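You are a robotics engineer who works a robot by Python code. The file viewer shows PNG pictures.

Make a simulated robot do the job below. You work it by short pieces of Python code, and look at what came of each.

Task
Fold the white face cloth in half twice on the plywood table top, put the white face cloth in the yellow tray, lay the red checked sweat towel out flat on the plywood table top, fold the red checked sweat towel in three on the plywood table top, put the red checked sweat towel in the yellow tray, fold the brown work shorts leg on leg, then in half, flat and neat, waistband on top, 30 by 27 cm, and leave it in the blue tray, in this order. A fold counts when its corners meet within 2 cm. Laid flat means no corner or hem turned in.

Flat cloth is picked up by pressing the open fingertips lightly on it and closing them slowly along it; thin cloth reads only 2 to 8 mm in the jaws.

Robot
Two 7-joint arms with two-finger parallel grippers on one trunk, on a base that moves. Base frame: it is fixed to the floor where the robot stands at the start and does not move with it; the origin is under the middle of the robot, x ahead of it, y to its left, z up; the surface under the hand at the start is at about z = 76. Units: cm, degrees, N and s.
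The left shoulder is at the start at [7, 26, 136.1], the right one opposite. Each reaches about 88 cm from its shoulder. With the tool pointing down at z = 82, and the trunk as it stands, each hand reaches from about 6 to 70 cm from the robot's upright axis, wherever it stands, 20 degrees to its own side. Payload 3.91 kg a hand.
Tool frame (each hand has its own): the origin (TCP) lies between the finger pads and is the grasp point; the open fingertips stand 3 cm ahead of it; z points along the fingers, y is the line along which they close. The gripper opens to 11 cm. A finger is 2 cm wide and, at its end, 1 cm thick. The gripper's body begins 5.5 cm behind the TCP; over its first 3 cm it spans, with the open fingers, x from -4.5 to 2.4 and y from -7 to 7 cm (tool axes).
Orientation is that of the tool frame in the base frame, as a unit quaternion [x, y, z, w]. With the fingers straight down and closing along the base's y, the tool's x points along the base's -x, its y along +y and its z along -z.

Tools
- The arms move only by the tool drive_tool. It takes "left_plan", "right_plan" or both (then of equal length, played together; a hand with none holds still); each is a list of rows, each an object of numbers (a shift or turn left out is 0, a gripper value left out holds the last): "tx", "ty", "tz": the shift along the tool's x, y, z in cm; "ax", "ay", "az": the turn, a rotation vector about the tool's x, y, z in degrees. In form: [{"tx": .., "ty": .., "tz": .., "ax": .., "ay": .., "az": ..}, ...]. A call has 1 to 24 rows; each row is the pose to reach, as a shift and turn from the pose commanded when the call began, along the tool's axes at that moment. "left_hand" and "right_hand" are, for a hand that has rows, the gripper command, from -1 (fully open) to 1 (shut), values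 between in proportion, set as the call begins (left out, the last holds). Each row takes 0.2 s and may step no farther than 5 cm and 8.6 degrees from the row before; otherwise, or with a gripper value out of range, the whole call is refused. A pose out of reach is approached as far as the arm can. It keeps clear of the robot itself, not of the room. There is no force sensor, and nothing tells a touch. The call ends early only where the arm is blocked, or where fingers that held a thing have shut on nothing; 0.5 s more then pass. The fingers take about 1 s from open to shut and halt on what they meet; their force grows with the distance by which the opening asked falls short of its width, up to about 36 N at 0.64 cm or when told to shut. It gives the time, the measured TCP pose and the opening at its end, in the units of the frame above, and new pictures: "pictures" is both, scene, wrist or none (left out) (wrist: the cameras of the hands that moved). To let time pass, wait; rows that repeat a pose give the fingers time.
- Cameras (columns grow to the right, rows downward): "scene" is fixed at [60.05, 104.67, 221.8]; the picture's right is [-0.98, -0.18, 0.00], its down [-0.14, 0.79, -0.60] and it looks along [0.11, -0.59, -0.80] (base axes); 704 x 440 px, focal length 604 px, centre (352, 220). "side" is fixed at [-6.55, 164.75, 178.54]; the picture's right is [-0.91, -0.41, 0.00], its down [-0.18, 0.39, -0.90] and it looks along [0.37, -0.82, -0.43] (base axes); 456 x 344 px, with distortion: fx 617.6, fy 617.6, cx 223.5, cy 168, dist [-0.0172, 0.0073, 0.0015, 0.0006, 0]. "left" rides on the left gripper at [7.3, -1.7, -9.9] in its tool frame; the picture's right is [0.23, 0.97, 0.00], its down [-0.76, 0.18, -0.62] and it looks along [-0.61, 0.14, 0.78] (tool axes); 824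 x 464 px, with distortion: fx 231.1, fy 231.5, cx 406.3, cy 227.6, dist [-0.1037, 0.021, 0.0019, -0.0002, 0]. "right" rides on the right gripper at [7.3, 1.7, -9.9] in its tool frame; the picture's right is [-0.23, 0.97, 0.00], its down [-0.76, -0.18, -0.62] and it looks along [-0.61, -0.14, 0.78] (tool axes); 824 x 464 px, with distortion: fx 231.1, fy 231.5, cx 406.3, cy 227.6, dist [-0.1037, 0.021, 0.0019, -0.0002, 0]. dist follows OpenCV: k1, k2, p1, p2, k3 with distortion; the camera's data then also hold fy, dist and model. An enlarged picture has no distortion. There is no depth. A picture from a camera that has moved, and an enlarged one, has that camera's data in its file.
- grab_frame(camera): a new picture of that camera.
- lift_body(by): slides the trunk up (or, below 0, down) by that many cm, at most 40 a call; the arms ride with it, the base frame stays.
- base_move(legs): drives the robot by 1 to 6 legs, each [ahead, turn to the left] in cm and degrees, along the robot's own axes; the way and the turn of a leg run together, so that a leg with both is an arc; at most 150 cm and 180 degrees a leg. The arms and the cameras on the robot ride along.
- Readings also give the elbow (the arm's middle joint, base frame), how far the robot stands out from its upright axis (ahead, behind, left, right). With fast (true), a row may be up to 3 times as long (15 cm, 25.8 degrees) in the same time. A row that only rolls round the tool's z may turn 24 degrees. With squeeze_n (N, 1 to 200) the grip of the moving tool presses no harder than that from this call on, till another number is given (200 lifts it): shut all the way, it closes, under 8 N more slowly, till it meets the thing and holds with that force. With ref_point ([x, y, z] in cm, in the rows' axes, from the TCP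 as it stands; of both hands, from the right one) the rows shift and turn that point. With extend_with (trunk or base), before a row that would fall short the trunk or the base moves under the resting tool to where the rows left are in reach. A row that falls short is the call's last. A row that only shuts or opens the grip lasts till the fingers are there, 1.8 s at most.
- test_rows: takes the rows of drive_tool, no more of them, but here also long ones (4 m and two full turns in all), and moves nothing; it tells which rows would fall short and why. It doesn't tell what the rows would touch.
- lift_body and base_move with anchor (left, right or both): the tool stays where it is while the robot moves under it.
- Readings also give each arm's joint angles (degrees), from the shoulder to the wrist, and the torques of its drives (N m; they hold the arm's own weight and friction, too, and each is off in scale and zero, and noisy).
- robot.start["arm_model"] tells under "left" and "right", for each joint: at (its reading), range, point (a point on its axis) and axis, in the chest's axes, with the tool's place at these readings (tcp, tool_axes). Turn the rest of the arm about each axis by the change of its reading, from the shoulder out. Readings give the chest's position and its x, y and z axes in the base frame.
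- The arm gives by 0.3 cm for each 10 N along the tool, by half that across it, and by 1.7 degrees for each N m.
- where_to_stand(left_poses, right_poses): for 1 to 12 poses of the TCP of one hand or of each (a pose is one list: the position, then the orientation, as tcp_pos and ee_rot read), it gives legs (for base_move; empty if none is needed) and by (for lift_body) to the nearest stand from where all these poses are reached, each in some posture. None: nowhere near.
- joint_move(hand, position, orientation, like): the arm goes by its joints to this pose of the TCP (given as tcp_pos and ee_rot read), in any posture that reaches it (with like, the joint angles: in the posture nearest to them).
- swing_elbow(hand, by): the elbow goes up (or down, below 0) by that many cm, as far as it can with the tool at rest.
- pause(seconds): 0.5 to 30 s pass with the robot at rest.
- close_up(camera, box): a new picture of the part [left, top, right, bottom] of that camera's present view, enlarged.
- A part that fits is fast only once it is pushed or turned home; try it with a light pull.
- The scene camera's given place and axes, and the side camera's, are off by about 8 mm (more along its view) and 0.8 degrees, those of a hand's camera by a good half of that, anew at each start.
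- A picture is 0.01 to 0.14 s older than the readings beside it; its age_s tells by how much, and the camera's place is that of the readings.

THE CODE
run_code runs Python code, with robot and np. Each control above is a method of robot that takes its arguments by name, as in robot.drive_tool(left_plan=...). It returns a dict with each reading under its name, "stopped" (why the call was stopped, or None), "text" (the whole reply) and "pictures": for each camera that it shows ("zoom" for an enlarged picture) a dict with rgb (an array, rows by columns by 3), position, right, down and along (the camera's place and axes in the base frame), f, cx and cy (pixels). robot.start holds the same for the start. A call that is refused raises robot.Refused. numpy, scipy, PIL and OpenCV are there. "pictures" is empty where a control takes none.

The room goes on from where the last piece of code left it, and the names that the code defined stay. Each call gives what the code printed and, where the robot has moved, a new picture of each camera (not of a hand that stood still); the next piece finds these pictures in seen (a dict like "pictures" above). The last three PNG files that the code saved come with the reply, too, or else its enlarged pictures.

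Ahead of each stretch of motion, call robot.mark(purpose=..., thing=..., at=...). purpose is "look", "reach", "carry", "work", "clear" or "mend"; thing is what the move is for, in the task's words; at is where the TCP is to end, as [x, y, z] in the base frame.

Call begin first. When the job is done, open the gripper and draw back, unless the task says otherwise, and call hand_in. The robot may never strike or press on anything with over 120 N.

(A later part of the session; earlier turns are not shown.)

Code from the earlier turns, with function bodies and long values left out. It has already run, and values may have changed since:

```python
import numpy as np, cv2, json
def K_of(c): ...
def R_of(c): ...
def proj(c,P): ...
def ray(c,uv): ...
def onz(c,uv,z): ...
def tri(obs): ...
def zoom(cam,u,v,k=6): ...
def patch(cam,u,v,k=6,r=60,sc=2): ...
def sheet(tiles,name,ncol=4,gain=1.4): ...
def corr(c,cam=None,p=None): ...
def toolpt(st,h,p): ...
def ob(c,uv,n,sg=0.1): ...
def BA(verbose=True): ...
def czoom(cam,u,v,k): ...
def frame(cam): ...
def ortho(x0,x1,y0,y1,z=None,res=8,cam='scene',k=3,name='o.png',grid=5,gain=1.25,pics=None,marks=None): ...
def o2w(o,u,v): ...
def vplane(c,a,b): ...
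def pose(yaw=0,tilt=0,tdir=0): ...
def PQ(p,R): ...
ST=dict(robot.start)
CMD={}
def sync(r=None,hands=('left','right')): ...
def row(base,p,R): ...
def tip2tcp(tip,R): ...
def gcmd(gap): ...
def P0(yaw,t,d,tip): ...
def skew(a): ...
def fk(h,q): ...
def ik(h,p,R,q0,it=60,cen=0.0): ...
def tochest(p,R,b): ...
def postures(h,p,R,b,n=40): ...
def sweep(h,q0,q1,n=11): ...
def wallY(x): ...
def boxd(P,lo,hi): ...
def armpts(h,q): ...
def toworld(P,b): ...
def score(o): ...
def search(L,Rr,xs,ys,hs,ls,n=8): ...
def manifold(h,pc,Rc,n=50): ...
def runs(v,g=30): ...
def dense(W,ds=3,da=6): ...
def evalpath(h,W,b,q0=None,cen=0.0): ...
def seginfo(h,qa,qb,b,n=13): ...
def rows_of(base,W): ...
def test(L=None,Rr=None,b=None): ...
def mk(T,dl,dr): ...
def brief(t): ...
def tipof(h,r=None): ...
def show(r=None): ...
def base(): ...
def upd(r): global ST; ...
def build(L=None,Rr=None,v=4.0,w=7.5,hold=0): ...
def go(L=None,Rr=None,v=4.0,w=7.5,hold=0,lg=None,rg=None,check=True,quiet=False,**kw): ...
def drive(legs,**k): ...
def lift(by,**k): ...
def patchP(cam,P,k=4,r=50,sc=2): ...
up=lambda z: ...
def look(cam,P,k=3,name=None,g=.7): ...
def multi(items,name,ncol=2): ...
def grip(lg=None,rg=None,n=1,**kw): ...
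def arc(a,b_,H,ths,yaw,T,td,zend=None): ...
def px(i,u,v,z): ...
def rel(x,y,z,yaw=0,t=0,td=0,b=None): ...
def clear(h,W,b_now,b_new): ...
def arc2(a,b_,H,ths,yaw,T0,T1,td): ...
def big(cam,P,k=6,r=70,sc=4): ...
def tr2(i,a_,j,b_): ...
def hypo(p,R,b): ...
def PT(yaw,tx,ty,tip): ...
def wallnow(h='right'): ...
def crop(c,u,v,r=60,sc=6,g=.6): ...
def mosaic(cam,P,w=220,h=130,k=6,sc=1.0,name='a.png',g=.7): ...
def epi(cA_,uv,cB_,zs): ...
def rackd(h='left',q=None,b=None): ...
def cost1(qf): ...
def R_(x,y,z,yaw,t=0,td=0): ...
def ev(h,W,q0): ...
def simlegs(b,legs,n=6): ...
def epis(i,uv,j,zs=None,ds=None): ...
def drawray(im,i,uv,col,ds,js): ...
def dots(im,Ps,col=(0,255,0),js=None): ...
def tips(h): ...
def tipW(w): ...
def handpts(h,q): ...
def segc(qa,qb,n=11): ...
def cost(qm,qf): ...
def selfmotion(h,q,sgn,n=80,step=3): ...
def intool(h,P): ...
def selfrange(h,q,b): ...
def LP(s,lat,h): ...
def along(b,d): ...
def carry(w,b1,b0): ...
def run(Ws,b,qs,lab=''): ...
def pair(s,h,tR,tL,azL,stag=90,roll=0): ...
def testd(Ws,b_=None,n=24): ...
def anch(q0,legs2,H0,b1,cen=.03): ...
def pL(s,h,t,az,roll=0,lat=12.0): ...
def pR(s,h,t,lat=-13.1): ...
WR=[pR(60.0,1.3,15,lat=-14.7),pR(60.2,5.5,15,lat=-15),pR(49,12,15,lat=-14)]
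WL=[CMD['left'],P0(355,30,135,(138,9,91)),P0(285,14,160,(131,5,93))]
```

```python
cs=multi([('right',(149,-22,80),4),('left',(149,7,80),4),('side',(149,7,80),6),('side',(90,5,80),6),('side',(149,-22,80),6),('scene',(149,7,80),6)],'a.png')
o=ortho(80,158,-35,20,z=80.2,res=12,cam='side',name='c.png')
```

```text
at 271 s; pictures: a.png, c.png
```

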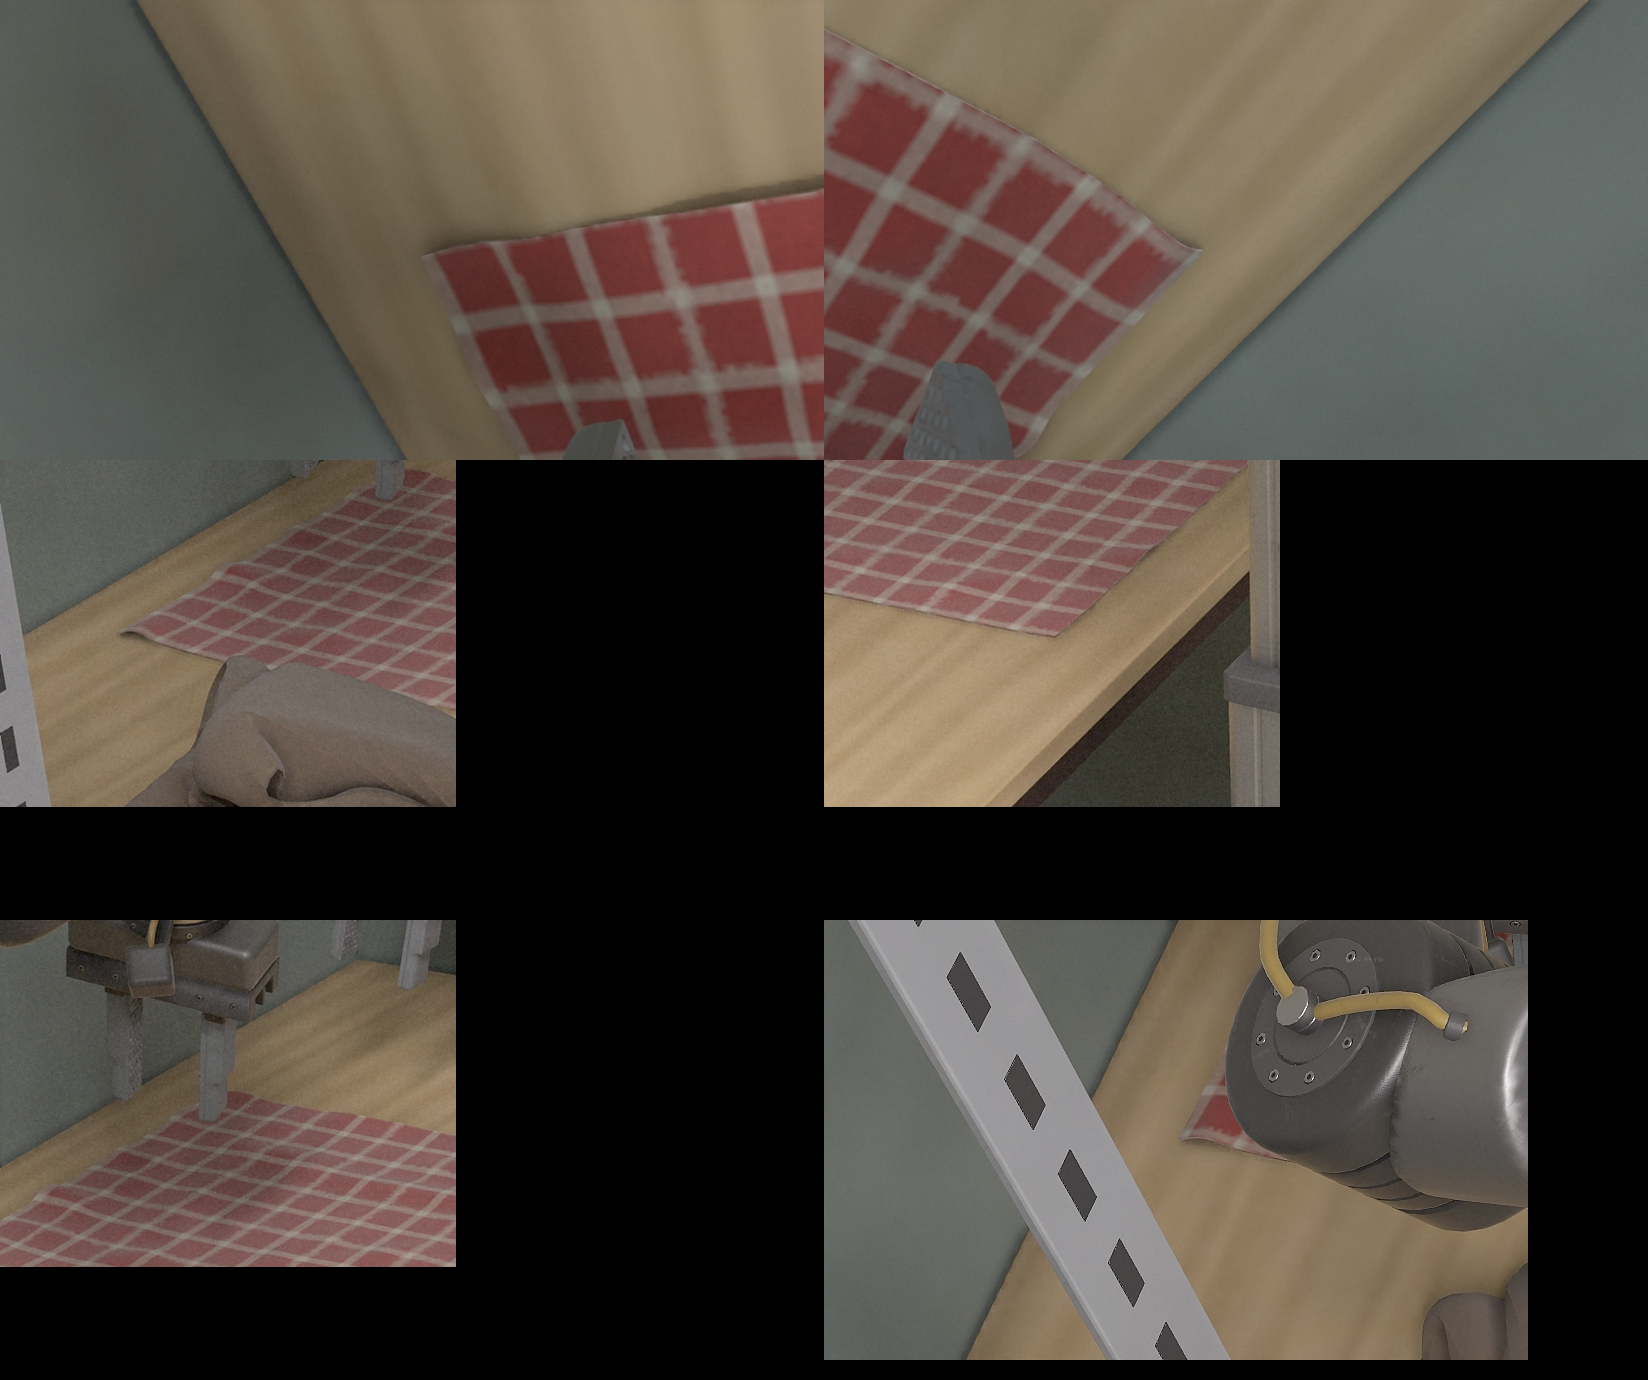

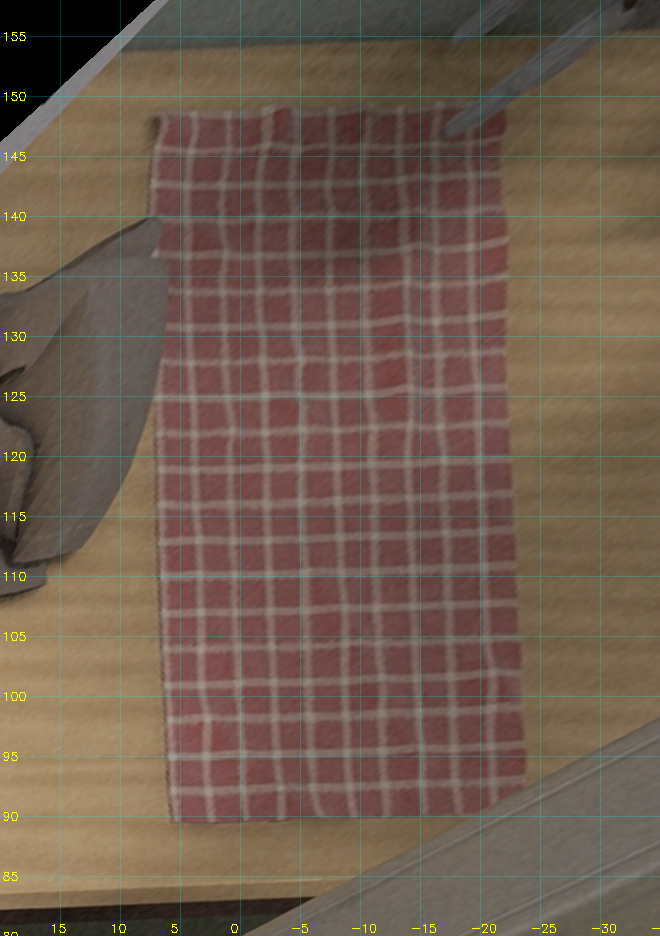

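```python
print('D',px(0,423,256,80.3)); print('E',tr2(1,(1203,251),2,(119,633)),tr2(1,(1203,251),5,(1180,1138)))
print('tailL',px(3,1057,635,80.2))
for uv in ((455,325),(490,405)): print('edge R',px(0,*uv,80.3))
for uv in ((1140,322),(1085,382),(1048,425)): print('edge L',px(1,*uv,80.3))
print('wall pts',px(0,300,275,80),px(1,1400,185,80))
```

```text
D [149.5  -21.97  80.3 ]
E (array([148.91,   6.92,  80.05]), 0.05) (array([148.73,   6.99,  80.25]), 0.03)
tailL [89.47  5.36 80.2 ]
edge R [149.45 -19.55  80.3 ]
edge R [149.48 -16.37  80.3 ]
edge L [148.86   3.69  80.3 ]
edge L [148.93   0.48  80.3 ]
edge L [149.09  -2.04  80.3 ]
wall pts [155.31 -21.82  80.  ] [153.98  11.95  80.  ]
at 271 s; pictures: none, as the robot has not moved
```

```python
TA=1.7; te=np.array([np.cos(np.radians(TA)),np.sin(np.radians(TA)),0]); tl_=np.array([-te[1],te[0],0]); T0=np.array([89.9,-9.25,80.0])
def TP(u,lat,h): return T0+u*te+lat*tl_+up(h)
def both(u,h,lean,w=12.9):
    """lean>0: bodies toward +x"""
    t,d=abs(lean),(TA if lean>=0 else TA+180)
    return (P0(270+TA,t,d,TP(u,w,h)),P0(90+TA,t,d,TP(u,-w,h)))
b=base(); qs=[ST['left_joint angles'],ST['right_joint angles']]
for legs,dz in (([[-31,-11]],0),([[-31,-11]],5),([[-31,-16]],0),([[-31,-16]],4)):
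    b1=simlegs((b[0],b[1],b[2],b[3]+dz),legs)[-1]; print(np.round(b1,1))
    H=tuple(carry(w,b,b1) for w in (CMD['left'],CMD['right']))
    q=run([H,both(1.4,4,-2),both(1.4,0,-2)],b1,qs,'pinch')
    F=[both(1.4,0,-2),both(-1,4,-15),both(-11,8,-30),both(-7,13,-30),both(0,16,-28),both(8,11,-12),both(15.3,1.2,5)]
    q=run(F[:3],b1,q,' drag'); q=run(F[2:],b1,q,' fold')
```

```text
[45.4 13.7 -9.8 -1. ]
pinch l (0.0, 2, 49, 16) [  63   -6 -102   63  -70  -22   80] el [ 88.  26. 118.] rack 32.0
pinch r (0.0, 7, 22, 9) [ 18  -2  16  82 -43 -99 -73] el [ 62. -15. 100.] rack 
 drag l (2.7, 0, 52, 13) [  75  -23 -124  102  -84  -38  145] el [ 86.  16. 125.] rack 32.8
 drag r (0.0, 0, 27, 5) [  -4  -23   25  128   36  -92 -169] el [ 51.   0. 100.] rack 
 fold l (2.7, 0, 53, 13) [  74  -19 -147   30  -42   37   84] el [ 87.  19. 123.] rack 31.8
 fold r (0.0, 0, 29, 5) [  49   -2   -1   28    8  -82 -107] el [ 78. -17. 113.] rack 
[45.4 13.7 -9.8  4. ]
pinch l (0.0, 2, 49, 14) [ 56  -8 -98  51 -65 -26  67] el [ 85.  25. 119.] rack 33.0
pinch r (0.0, 7, 22, 9) [ 18   4   7  72 -43 -87 -66] el [ 62. -18. 105.] rack 
 drag l (1.7, 0, 52, 13) [  65  -23 -127   92  -84  -45  139] el [ 83.  16. 124.] rack 34.0
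 drag r (0.0, 1, 25, 6) [ -7  -6  36 117 -83 -69 -51] el [ 46. -11. 102.] rack 
 fold l (3.8, 0, 52, 13) [  68  -18 -147   25  -40   35   83] el [ 86.  20. 124.] rack 32.3
 fold r (1.6, 4, 13, 12) [ 48  -1  -2  22   0 -74 -99] el [ 78. -17. 117.] rack 
[ 45.6  15.1 -14.8  -1. ]
pinch l (0.0, 2, 46, 16) [  64   -2 -102   68  -69  -22   86] el [ 90.  26. 118.] rack 30.8
pinch r (0.0, 7, 20, 9) [ 22  -2  10  76 -43 -97 -73] el [ 62. -15. 101.] rack 
 drag l (2.6, 0, 52, 14) [  76  -23 -126  103  -84  -35  151] el [ 86.  14. 125.] rack 31.9
 drag r (0.0, 0, 27, 5) [  -2  -23   23  125   28  -92 -164] el [ 51.   1. 100.] rack 
 fold l (2.6, 0, 52, 14) [  70  -18 -147   20  -48   40   78] el [ 87.  17. 121.] rack 30.9
 fold r (1.1, 0, 29, 5) [  62   -5   -4    2    0  -68 -100] el [ 80. -17. 120.] rack 
[ 45.6  15.1 -14.8   3. ]
pinch l (0.0, 2, 46, 15) [ 58  -3 -99  59 -66 -25  76] el [ 88.  25. 119.] rack 31.8
pinch r (0.0, 7, 20, 9) [ 22   3   3  67 -43 -87 -67] el [ 62. -18. 105.] rack 
 drag l (1.9, 0, 51, 14) [  69  -23 -128   95  -84  -40  147] el [ 85.  14. 125.] rack 32.7
 drag r (0.8, 0, 26, 5) [  6 -23  56 115 -84 -79 -80] el [ 54.  -1. 104.] rack 
 fold l (2.1, 0, 52, 14) [  70  -15 -147   29  -39   34   86] el [ 88.  19. 124.] rack 31.4
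 fold r (2.9, 0, 29, 5) [  50   -4   -5   22    0  -75 -100] el [ 76. -17. 117.] rack
at 271 s; pictures: none, as the robot has not moved
```

```python
def both(u,h,lL,lR=None,w=12.9,hR=None):
    lR=lL if lR is None else lR
    f=lambda lean,az:(abs(lean),(az if lean>=0 else az+180))
    return (P0(270+TA,*f(lL,TA),TP(u,w,h)),P0(90+TA,*f(lR,TA-6),TP(u,-w,h)))
for legs,dz in (([[-25,-9]],0),([[-25,-9]],3),([[-25,-5]],0),([[-25,-5]],3)):
    b1=simlegs((b[0],b[1],b[2],b[3]+dz),legs)[-1]; print(np.round(b1,1))
    H=tuple(carry(w,b,b1) for w in (CMD['left'],CMD['right']))
    q=run([H,both(1.4,4,-2),both(1.4,0,-2)],b1,qs,'pinch')
    F=[both(1.4,0,-2),both(0,3,-4,-8),both(-4,9,-4,-22),both(0,13,0,-26),both(7,14,3,-22),both(15,8,5,-8),both(22.3,1.2,5,2)]
    q=run(F[:3],b1,q,' drag'); q=run(F[2:],b1,q,' fold')
```

```text
[51.4 12.8 -7.8 -1. ]
pinch l (0.0, 2, 50, 16) [  64   -8 -108   75  -70  -24   92] el [ 93.  25. 118.] rack 29.5
pinch r (0.0, 4, 22, 7) [   7   -6   20   97  -35 -103  -84] el [ 63. -12.  98.] rack 
 drag l (0.0, 7, 54, 16) [  76  -12 -110   98  -77  -20  120] el [ 95.  23. 125.] rack 30.5
 drag r (0.0, 3, 29, 5) [  -4  -20   30  129  -15  -98 -120] el [56. -2. 99.] rack 
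 fold l (2.8, 0, 53, 14) [  75  -18 -147   33  -40   36   85] el [ 93.  20. 124.] rack 28.4
 fold r (0.0, 5, 29, 6) [ 45   0   0  37  -3 -84 -97] el [ 83. -18. 110.] rack 
[51.4 12.8 -7.8  2. ]
pinch l (0.0, 2, 50, 15) [  59   -8 -106   69  -68  -27   85] el [ 92.  26. 118.] rack 29.7
pinch r (0.0, 7, 22, 8) [  7  -3  18  92 -40 -97 -78] el [ 62. -14. 101.] rack 
 drag l (0.0, 6, 54, 15) [  69  -10 -109   93  -78  -25  115] el [ 94.  23. 124.] rack 30.8
 drag r (0.0, 0, 28, 5) [  -4  -23   36  125  -25  -92 -116] el [ 57.  -1. 103.] rack 
 fold l (3.9, 0, 54, 13) [  71  -18 -147   29  -38   35   85] el [ 92.  20. 124.] rack 28.6
 fold r (0.0, 0, 29, 5) [ 49   1  -2  22  -8 -74 -91] el [ 85. -19. 116.] rack 
[51.3 12.  -3.8 -1. ]
pinch l (0.0, 2, 53, 15) [  63  -10 -107   72  -70  -23   88] el [ 92.  26. 118.] rack 28.8
pinch r (0.0, 4, 24, 7) [   5   -7   24  101  -34 -103  -86] el [ 63. -12.  98.] rack 
 drag l (0.0, 7, 54, 15) [  75  -14 -110   96  -77  -20  116] el [ 94.  23. 125.] rack 30.9
 drag r (0.0, 0, 29, 5) [  -5  -23   35  132  -14  -97 -123] el [ 57.  -1. 100.] rack 
 fold l (3.0, 0, 54, 14) [  71  -23 -147   22  -43   36   76] el [ 90.  19. 121.] rack 29.1
 fold r (0.0, 0, 29, 5) [ 39   2   3  47  -3 -89 -96] el [ 83. -18. 108.] rack 
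[51.3 12.  -3.8  2. ]
pinch l (0.0, 2, 53, 14) [  58  -10 -105   65  -68  -27   81] el [ 90.  26. 118.] rack 28.9
pinch r (0.0, 7, 24, 8) [  4  -4  22  95 -37 -97 -81] el [ 62. -13. 101.] rack 
 drag l (0.0, 5, 54, 14) [  69  -12 -108   91  -79  -25  111] el [ 93.  24. 124.] rack 31.2
 drag r (0.0, 0, 28, 5) [  -7  -23   35  127  -14  -91 -123] el [ 56.  -1. 103.] rack 
 fold l (3.9, 0, 54, 13) [  67  -23 -147   18  -42   33   75] el [ 89.  19. 122.] rack 29.3
 fold r (0.0, 0, 29, 5) [ 41   3   2  38  -5 -82 -94] el [ 84. -18. 112.] rack
at 271 s; pictures: none, as the robot has not moved
```

```python
def bt(u,h,L,R,w=12.9,du=0):
    """L,R = (lean toward +x, lean toward +y)"""
    return (PT(270+TA,*L,TP(u+du,w,h)),PT(90+TA,*R,TP(u-du,-w,h)))
for legs,dz in (([[-23,-7]],0),([[-23,-7]],-3),([[-25,-7]],-3)):
    b1=simlegs((b[0],b[1],b[2],b[3]+dz),legs)[-1]; print(np.round(b1,1))
    H=tuple(carry(w,b,b1) for w in (CMD['left'],CMD['right']))
    q=run([H,bt(1.4,4,(-2,0),(-2,2)),bt(1.4,0,(-2,0),(-2,1))],b1,qs,'pinch')
    F=[bt(1.4,0,(-2,0),(-2,1)),bt(0,3,(-4,4),(-8,4)),bt(-4,9,(-4,10),(-20,9)),bt(0,12.5,(0,14),(-25,10)),bt(7,13,(0,16),(-22,9)),bt(15,8,(0,18),(-8,4)),bt(22.3,1.2,(0,18),(2,1))]
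    q=run(F[:3],b1,q,' drag'); q=run(F[2:],b1,q,' fold')
```

```text
[53.3 12.3 -5.8 -1. ]
pinch l (0.0, 2, 51, 15) [  64   -9 -110   77  -70  -24   95] el [ 94.  25. 118.] rack 28.4
pinch r (0.0, 4, 23, 7) [   3   -7   22  103  -34 -103  -86] el [ 63. -11.  98.] rack 
 drag l (0.0, 11, 55, 15) [  72   -6 -108  108  -72  -30  118] el [ 97.  27. 123.] rack 27.2
 drag r (0.0, 11, 29, 9) [-14  -6  16 133 -22 -96 -93] el [ 52. -10.  98.] rack 
 fold l (0.0, 13, 57, 17) [  67   -5 -104   38  -51    6   52] el [ 96.  28. 120.] rack 19.1
 fold r (0.0, 10, 29, 10) [ 37   2   1  52  -9 -91 -90] el [ 83. -18. 107.] rack 
[53.3 12.3 -5.8 -4. ]
pinch l (0.0, 0, 51, 16) [  69  -10 -111   83  -71  -21  101] el [ 96.  25. 118.] rack 28.3
pinch r (0.0, 0, 23, 7) [   2   -2   11  109   -9 -108 -100] el [ 62. -14.  94.] rack 
 drag l (0.0, 12, 55, 16) [  78   -7 -109  112  -72  -26  124] el [ 98.  26. 123.] rack 27.8
 drag r (0.0, 7, 29, 11) [ -14    5    4  137   -4 -103  -95] el [ 51. -17.  95.] rack 
 fold l (0.0, 14, 57, 18) [  70   -2 -104   47  -52    4   58] el [ 98.  30. 119.] rack 18.8
 fold r (0.0, 5, 29, 12) [ 36   1   0  59   0 -97 -98] el [ 82. -18. 104.] rack 
[51.3 12.4 -5.8 -4. ]
pinch l (0.0, 0, 51, 16) [  69   -9 -110   79  -70  -20   97] el [ 94.  25. 118.] rack 29.0
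pinch r (0.0, 0, 23, 7) [   5   -4   15  105  -19 -108  -95] el [ 62. -13.  95.] rack 
 drag l (0.0, 12, 55, 16) [  78   -5 -108  109  -71  -25  119] el [ 96.  28. 123.] rack 27.3
 drag r (0.0, 7, 29, 10) [ -10    0    8  135  -11 -104  -95] el [ 52. -14.  94.] rack 
 fold l (0.0, 14, 57, 17) [  71   -6 -106   37  -52   10   54] el [ 95.  27. 119.] rack 19.8
 fold r (0.0, 6, 29, 12) [ 41   1   0  51  -4 -93 -95] el [ 82. -18. 106.] rack
at 271 s; pictures: none, as the robot has not moved
```

```python
A0=bt(1.4,4.5,(-2,0),(-3,2))
robot.mark(purpose='reach',thing='red checked sweat towel',at=list(A0[1][0]))
drive([[-23,-7]])
go([A0[0]],[A0[1]],v=4,w=7,lg=3.7,rg=3.7)
cs=multi([('left',TP(0,14,0),2.5),('right',TP(0,-14,0),2.5)],'a.png')
```

```text
l tip [107.    -1.03  92.87] err [0. 0. 0.] [0. 0. 0.] gap 4.2 q [ 65  -8 -74  63 -83 -41  76] el [96.0, 25.5, 120.2]
r tip [107.28 -27.17  91.88] err [0. 0. 0.] [0. 0. 0.] gap 4.2 q [  31   -9   41   91  -65 -109  -66] el [79.5, -12.7, 104.2]
t 273.2 base (53.6, 12.4, -6.2, -1.0) stopped None
l tip [90.89  3.7  84.52] err [-0.03  0.01  0.02] [ 0.  -0.1 -0.2] gap 3.7 q [  67   -8 -106   85  -76  -23  102] el [95.9, 25.4, 120.2]
r tip [ 91.63 -22.1   84.5 ] err [-0.06  0.01 -0.  ] [-0.1 -0.  -0. ] gap 3.7 q [   1   -2   11  112  -12 -109  -98] el [61.7, -13.6, 97.5]
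t 275.9 base (53.6, 12.4, -6.2, -0.9) stopped None
at 276 s; pictures: scene, right, left, side, a.png
```

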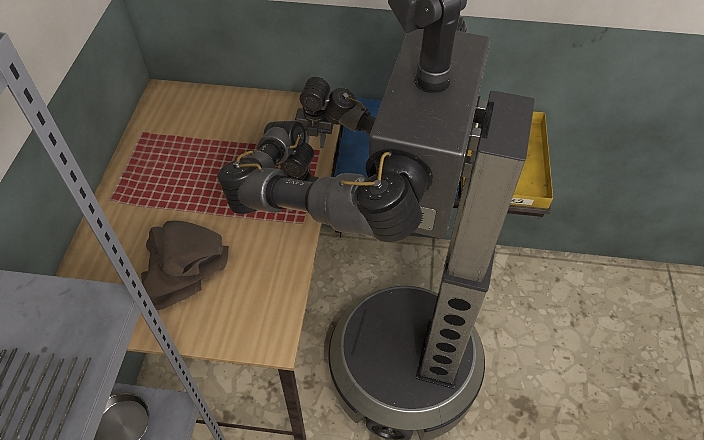

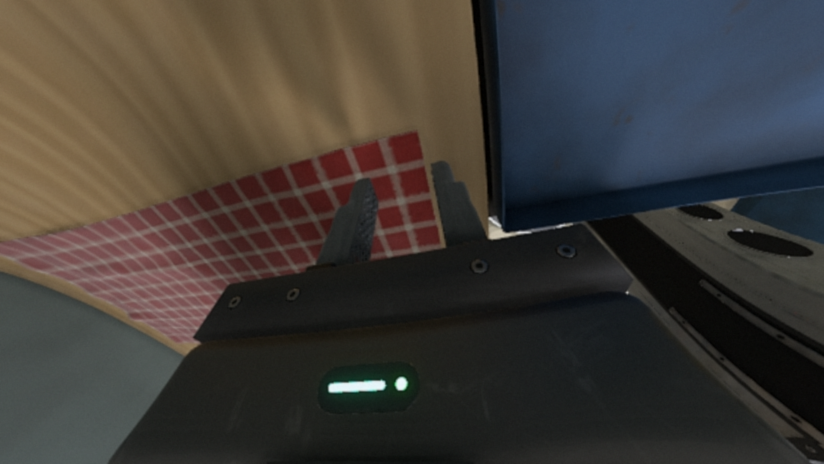

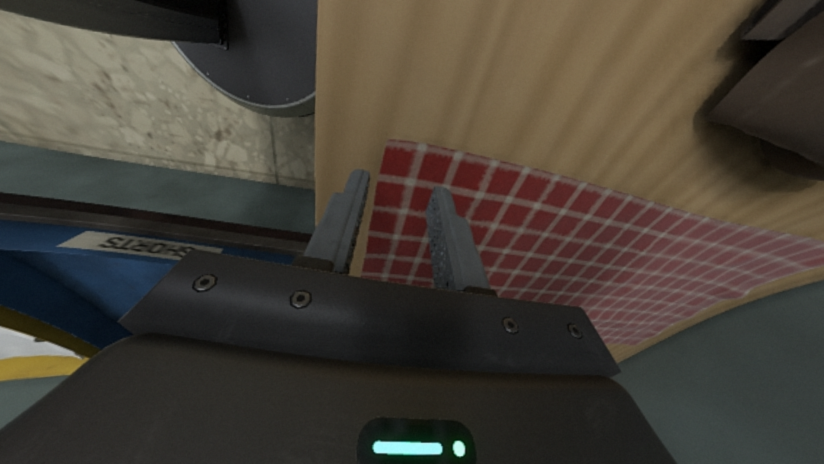

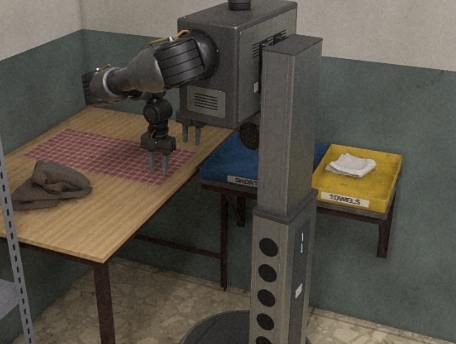

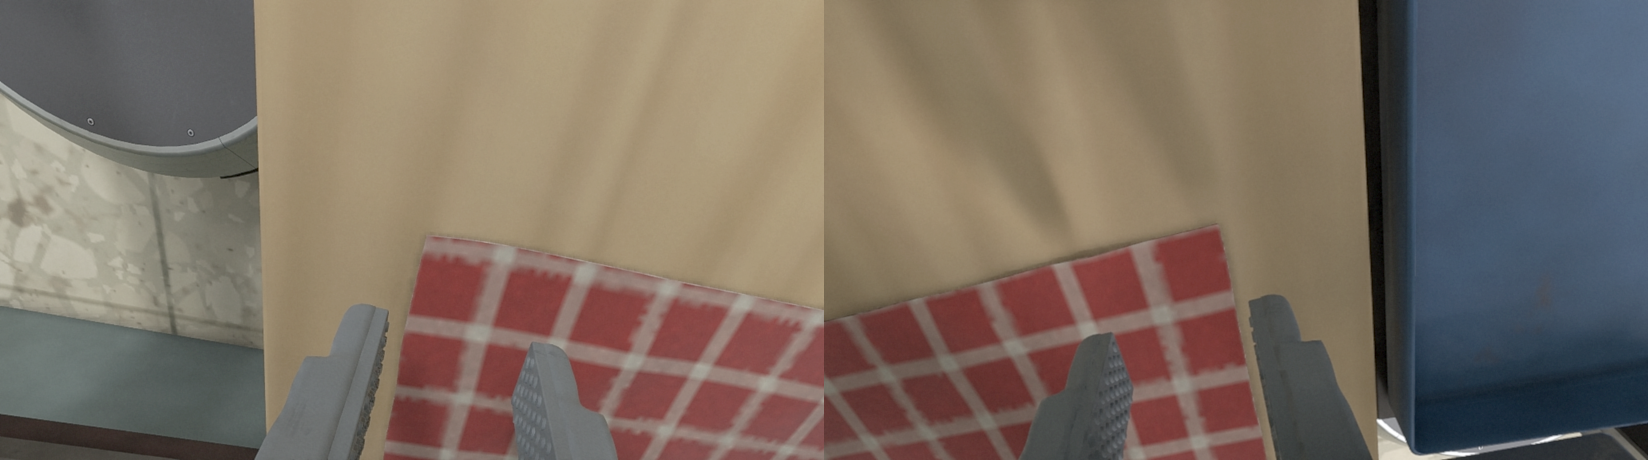

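```python
def tuv(P): d=np.array(P)-T0; return np.round([d@te,d@tl_,d[2]],2)
print('L',tuv(px(0,426,237,80.2)),tuv(px(0,403,325,80.2)),'stripes',tuv(px(0,505,255,80.2)),tuv(px(0,585,272,80.2)))
print('R',tuv(px(1,1219,226,80.2)),tuv(px(1,1235,298,80.2)),'stripes',tuv(px(1,1143,245,80.2)),tuv(px(1,1060,266,80.2)))
o=ortho(84,156,-30,14,z=80.2,res=14,cam='scene',name='c.png',k=4)
raw=o['raw'].astype(float); g_=raw[...,1]/(raw[...,0]+1)
for y in (3.5,-21.0):
    c=int((14-y)*14); prof=g_[:,c-8:c+8].mean(1); from scipy.signal import find_peaks
    pk,_=find_peaks(np.convolve(prof,np.ones(7)/7,'same'),distance=25,prominence=.08); print(y,[round(float(tuv((156-(p+.5)/14,y,80))[0]),1) for p in pk[::-1]])
```

```text
L [ 0.09 14.57  0.2 ] [-0.16 11.39  0.2 ] stripes [ 2.7  14.56  0.2 ] [ 5.49 14.59  0.2 ]
R [  0.15 -14.95   0.2 ] [  0.09 -12.47   0.2 ] stripes [  2.74 -14.91   0.2 ] [  5.76 -14.86   0.2 ]
3.5 [-4.8, 2.7, 5.6, 8.7, 11.5, 14.5, 18.4, 23.5, 26.5, 29.4, 32.4, 35.4, 38.4, 41.3, 44.3, 47.2, 50.2, 53.1, 55.9, 65.3]
-21.0 [-6.0, -3.7, 2.0, 9.4, 18.9, 20.7, 23.6, 26.6, 29.6, 32.6, 35.6, 38.5, 41.5, 44.5, 47.5, 50.4, 53.3, 56.0, 65.3]
at 276 s; pictures: c.png
```

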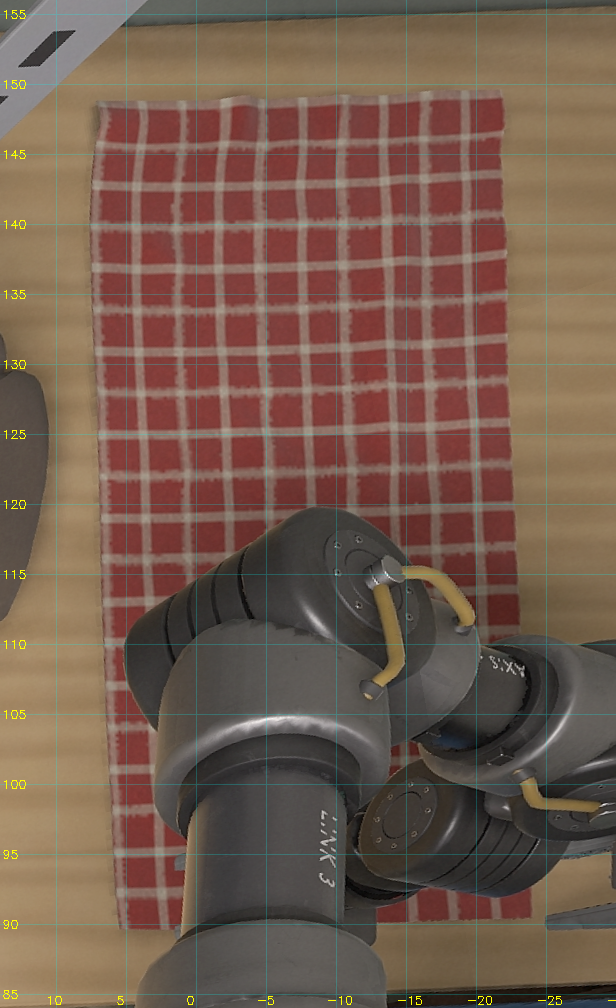

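```python
T0=T0-0.19*tl_
def bt(u,h,L,R,w=13.0,du=0): return (PT(270+TA,*L,TP(u+du,w,h)),PT(90+TA,*R,TP(u-du,-w,h)))
A1=bt(1.45,1.0,(-2,0),(-2,.5)); A2=bt(1.45,-0.03,(-2,0),(-2,.5))
go([A1[0],A2[0]],[A1[1],A2[1]],v=[2,0.5],quiet=True)
grip(lg=0,rg=0,squeeze_n=22)
cs=multi([('left',tipof('left'),3),('right',tipof('right'),3),('side',tipof('left'),6),('side',tipof('right'),6)],'a.png')
```

```text
l tip [90.88  3.62 80.13] err [-0.08  0.02  0.16] [ 0.   0.1 -0.2] gap 0.25 q [  66  -10 -112   78  -68  -22   97] el [95.0, 24.7, 118.8]
r tip [ 91.68 -22.36  80.14] err [-0.06  0.03  0.17] [ 0.   0.  -0.2] gap 0.25 q [   1   -3   13  104  -12 -103  -99] el [61.5, -13.59, 97.3]
t 279.6 base (53.5, 12.4, -6.2, -1.0) stopped None
at 280 s; pictures: scene, right, left, side, a.png
```

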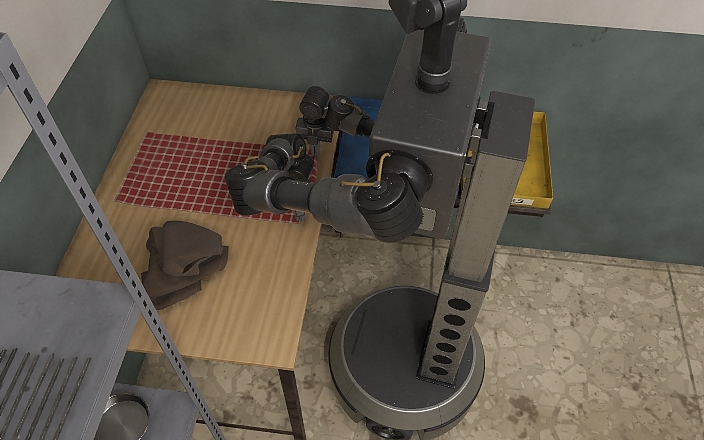

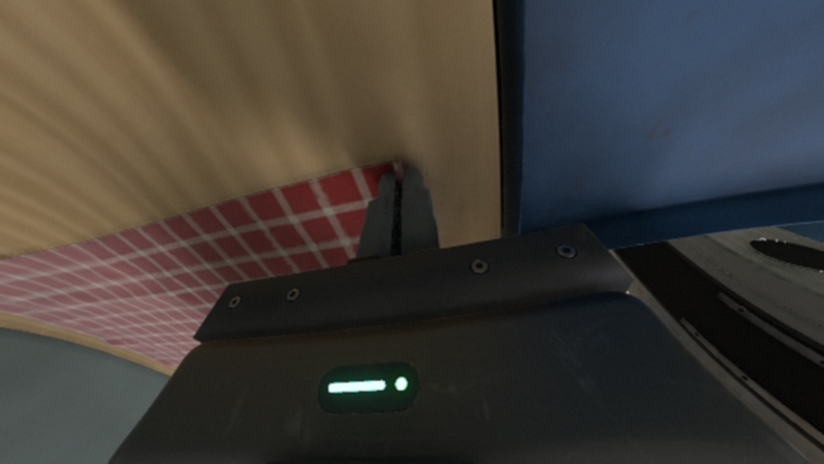

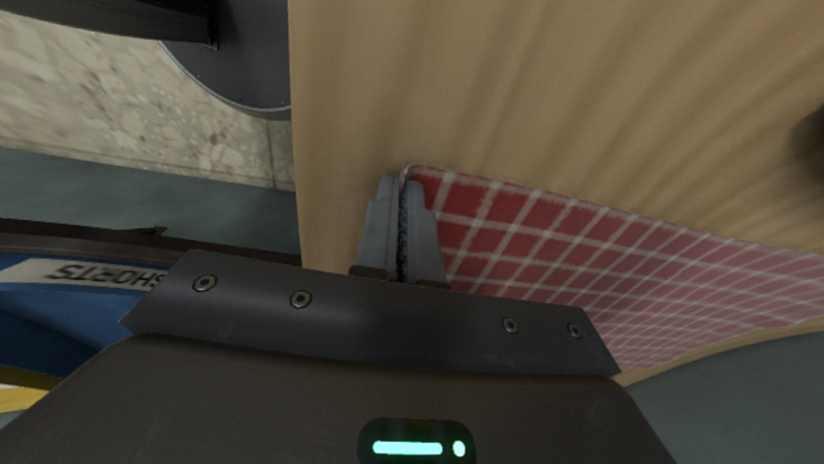

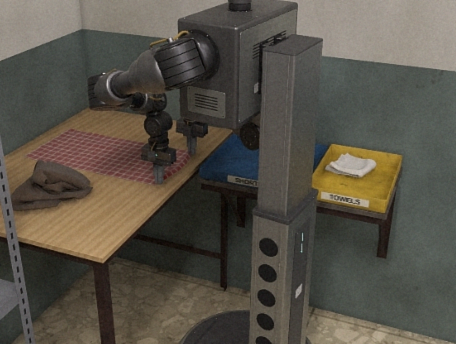

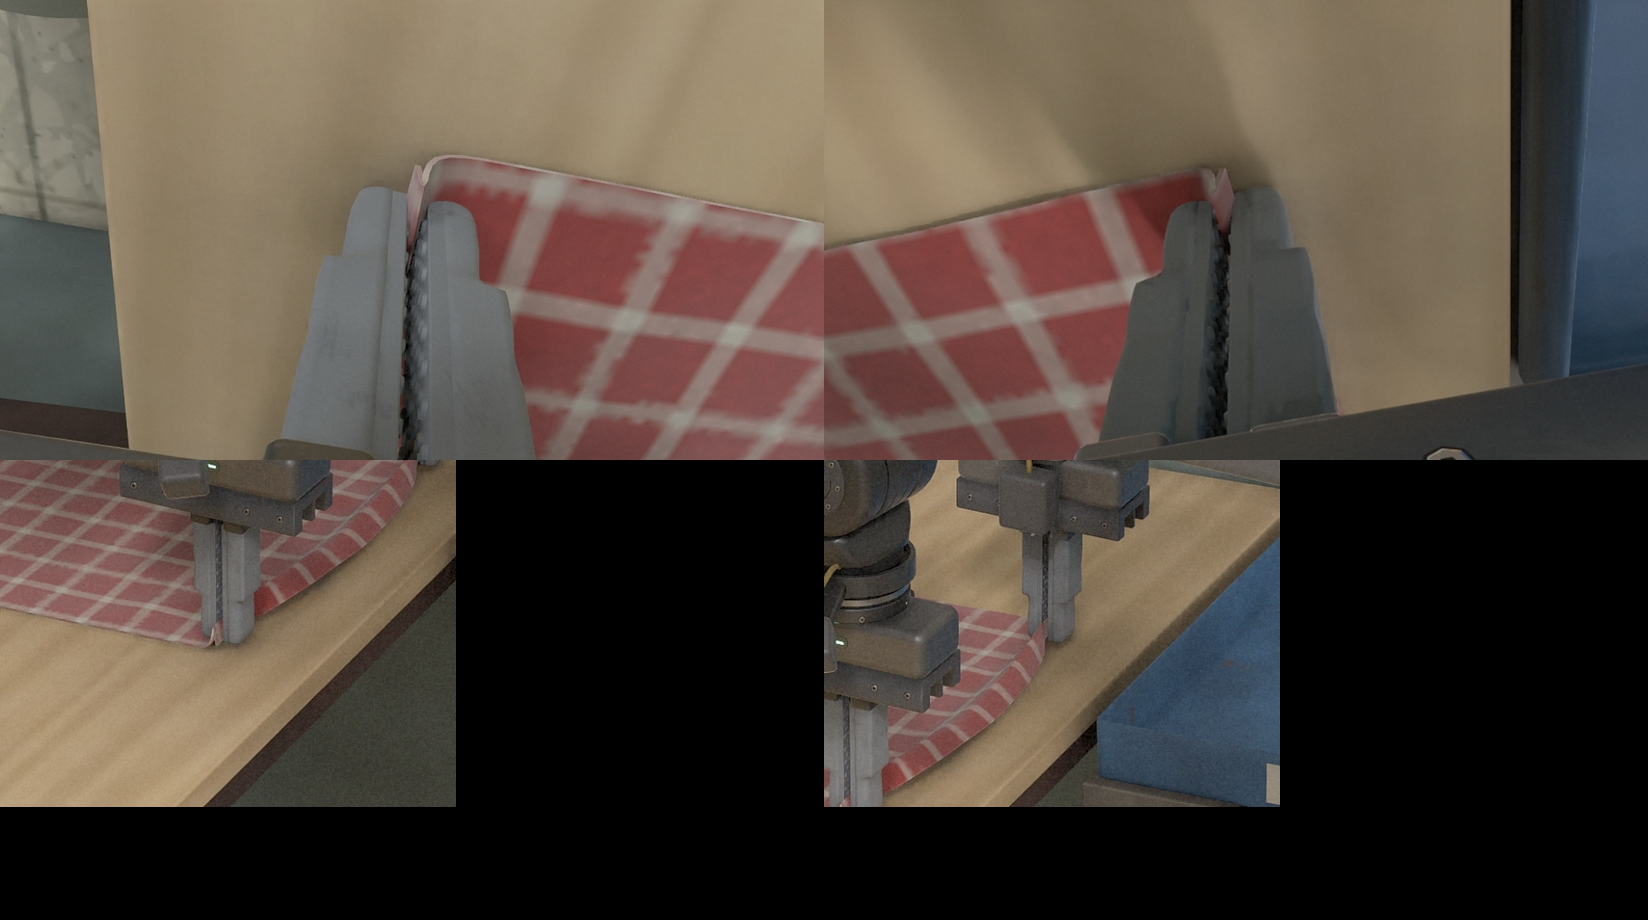

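```python
F=[bt(0.5,3,(-4,4),(-8,4)),bt(-4,9,(-4,10),(-20,9)),bt(-0.5,13,(0,14),(-25,10)),bt(7,13.5,(0,16),(-22,9)),bt(14,9,(0,16),(-9,4)),bt(18.5,4.5,(1,15),(0,1))]
robot.mark(purpose='work',thing='red checked sweat towel',at=list(bt(22.3,1.2,(0,15),(2,1))[1][0]))
go([f[0] for f in F],[f[1] for f in F],v=2.0,w=6)
o=ortho(84,146,-30,14,z=80.2,res=14,cam='scene',name='c.png',k=4)
cs=multi([('left',tipof('left')-up(3),1.5),('right',tipof('right')-up(3),1.5),('side',TP(18,0,3),3),('scene',TP(18,0,3),3)],'a.png')
```

```text
l tip [107.93   4.13  84.56] err [-0.08  0.04  0.05] [-0.3 -0.1 -0.1] gap 0.25 q [  72    0 -106   60  -53   -1   68] el [98.5, 31.0, 122.6]
r tip [108.71 -21.86  84.51] err [-0.08  0.03  0.01] [-0.2 -0.3 -0.2] gap 0.25 q [  28    1    5   74  -13 -102  -90] el [78.1, -17.3, 103.3]
t 284.1 base (53.5, 12.4, -6.2, -1.0) stopped None
at 284 s; pictures: scene, right, left, side, c.png, a.png
```

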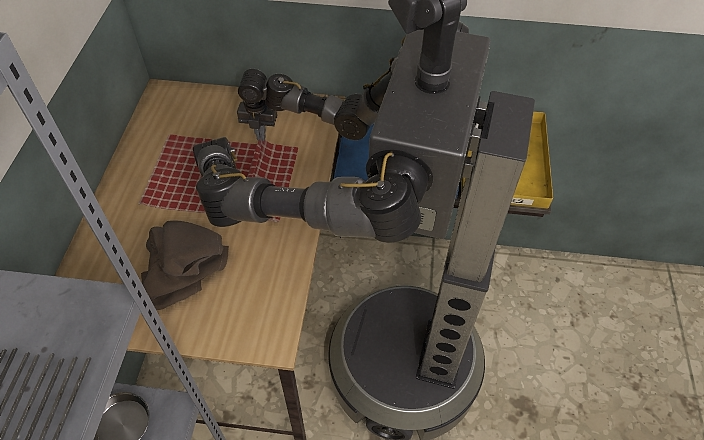

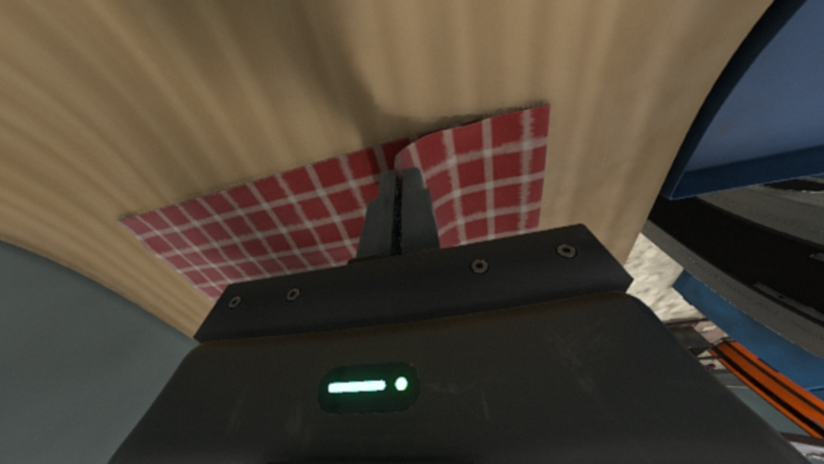

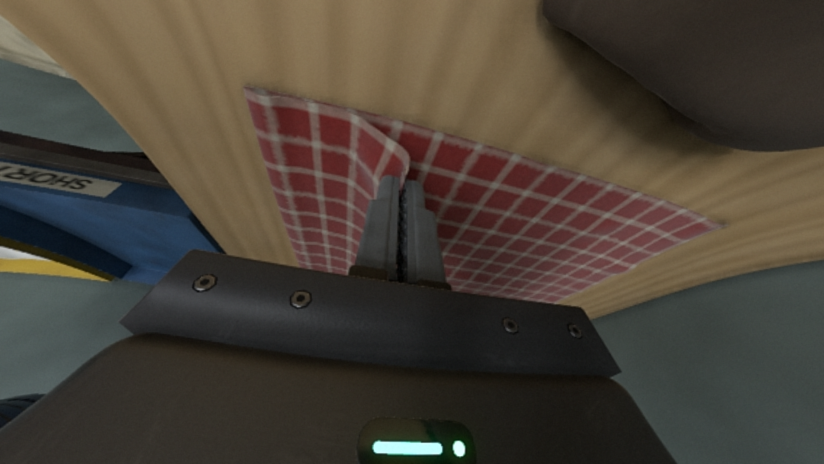

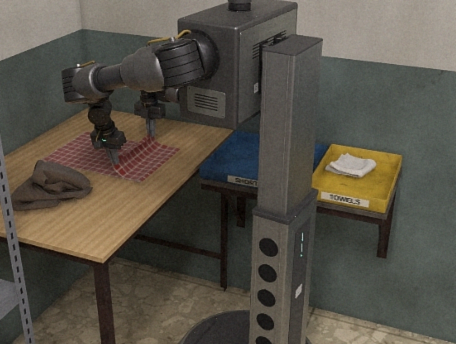

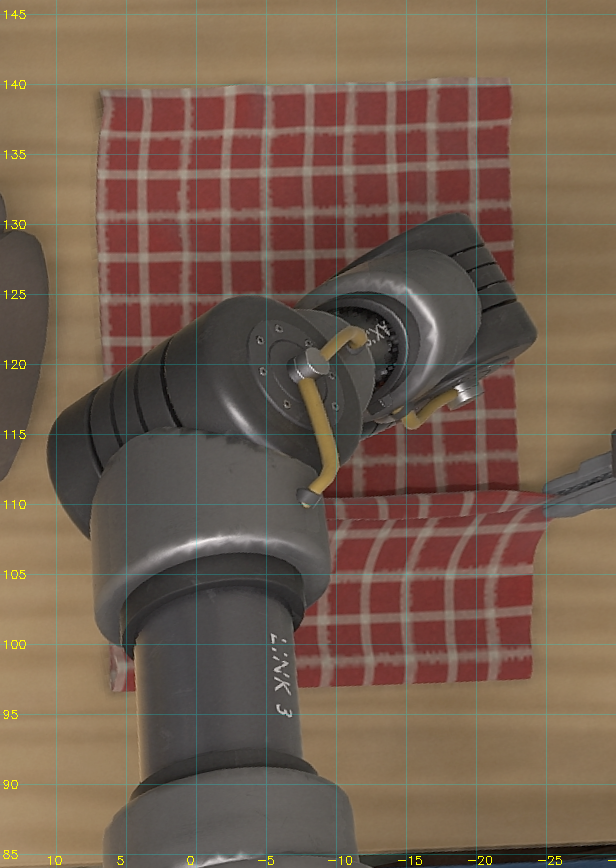

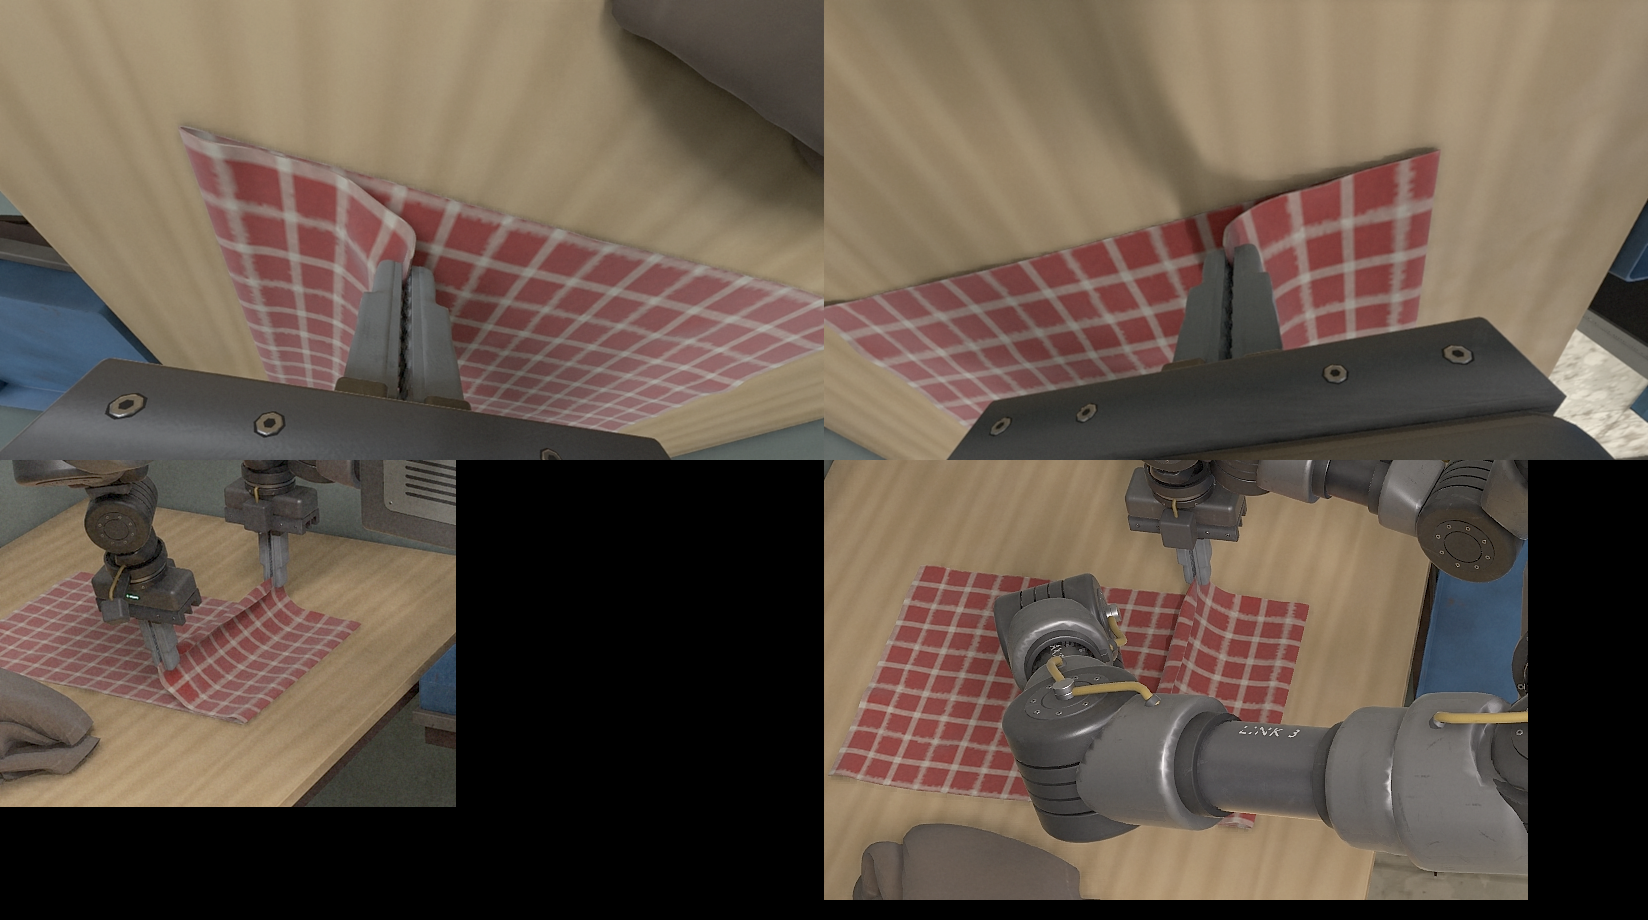

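```python
F=[bt(21.8,5.5,(1,17),(1,1)),bt(24.6,2.6,(1,19),(3,1)),bt(25.2,1.0,(1,20),(4,1))]
print(test([f[0] for f in F],[f[1] for f in F]))
go([f[0] for f in F],[f[1] for f in F],v=[1.4,1.4,0.9],w=6)
o=ortho(90,146,-30,14,z=80.2,res=14,cam='scene',name='c.png',k=4)
cs=multi([('left',tipof('left'),1.6),('right',tipof('right'),1.6),('side',TP(20,0,1),4)],'a.png')
```

```text
every row is in reach
l tip [114.66   4.29  81.09] err [-0.06 -0.02  0.09] [ 0.2 -0.3 -0.1] gap 0.25 q [  67  -11 -116   22  -46   24   53] el [95.2, 23.9, 119.7]
r tip [115.42 -21.74  81.04] err [-0.08 -0.05  0.04] [-0.1 -0.4 -0.2] gap 0.25 q [ 47   2  -2  33  -9 -83 -89] el [87.1, -18.7, 111.5]
t 286.4 base (53.5, 12.4, -6.2, -1.0) stopped None
at 286 s; pictures: scene, right, left, side, c.png, a.png
```

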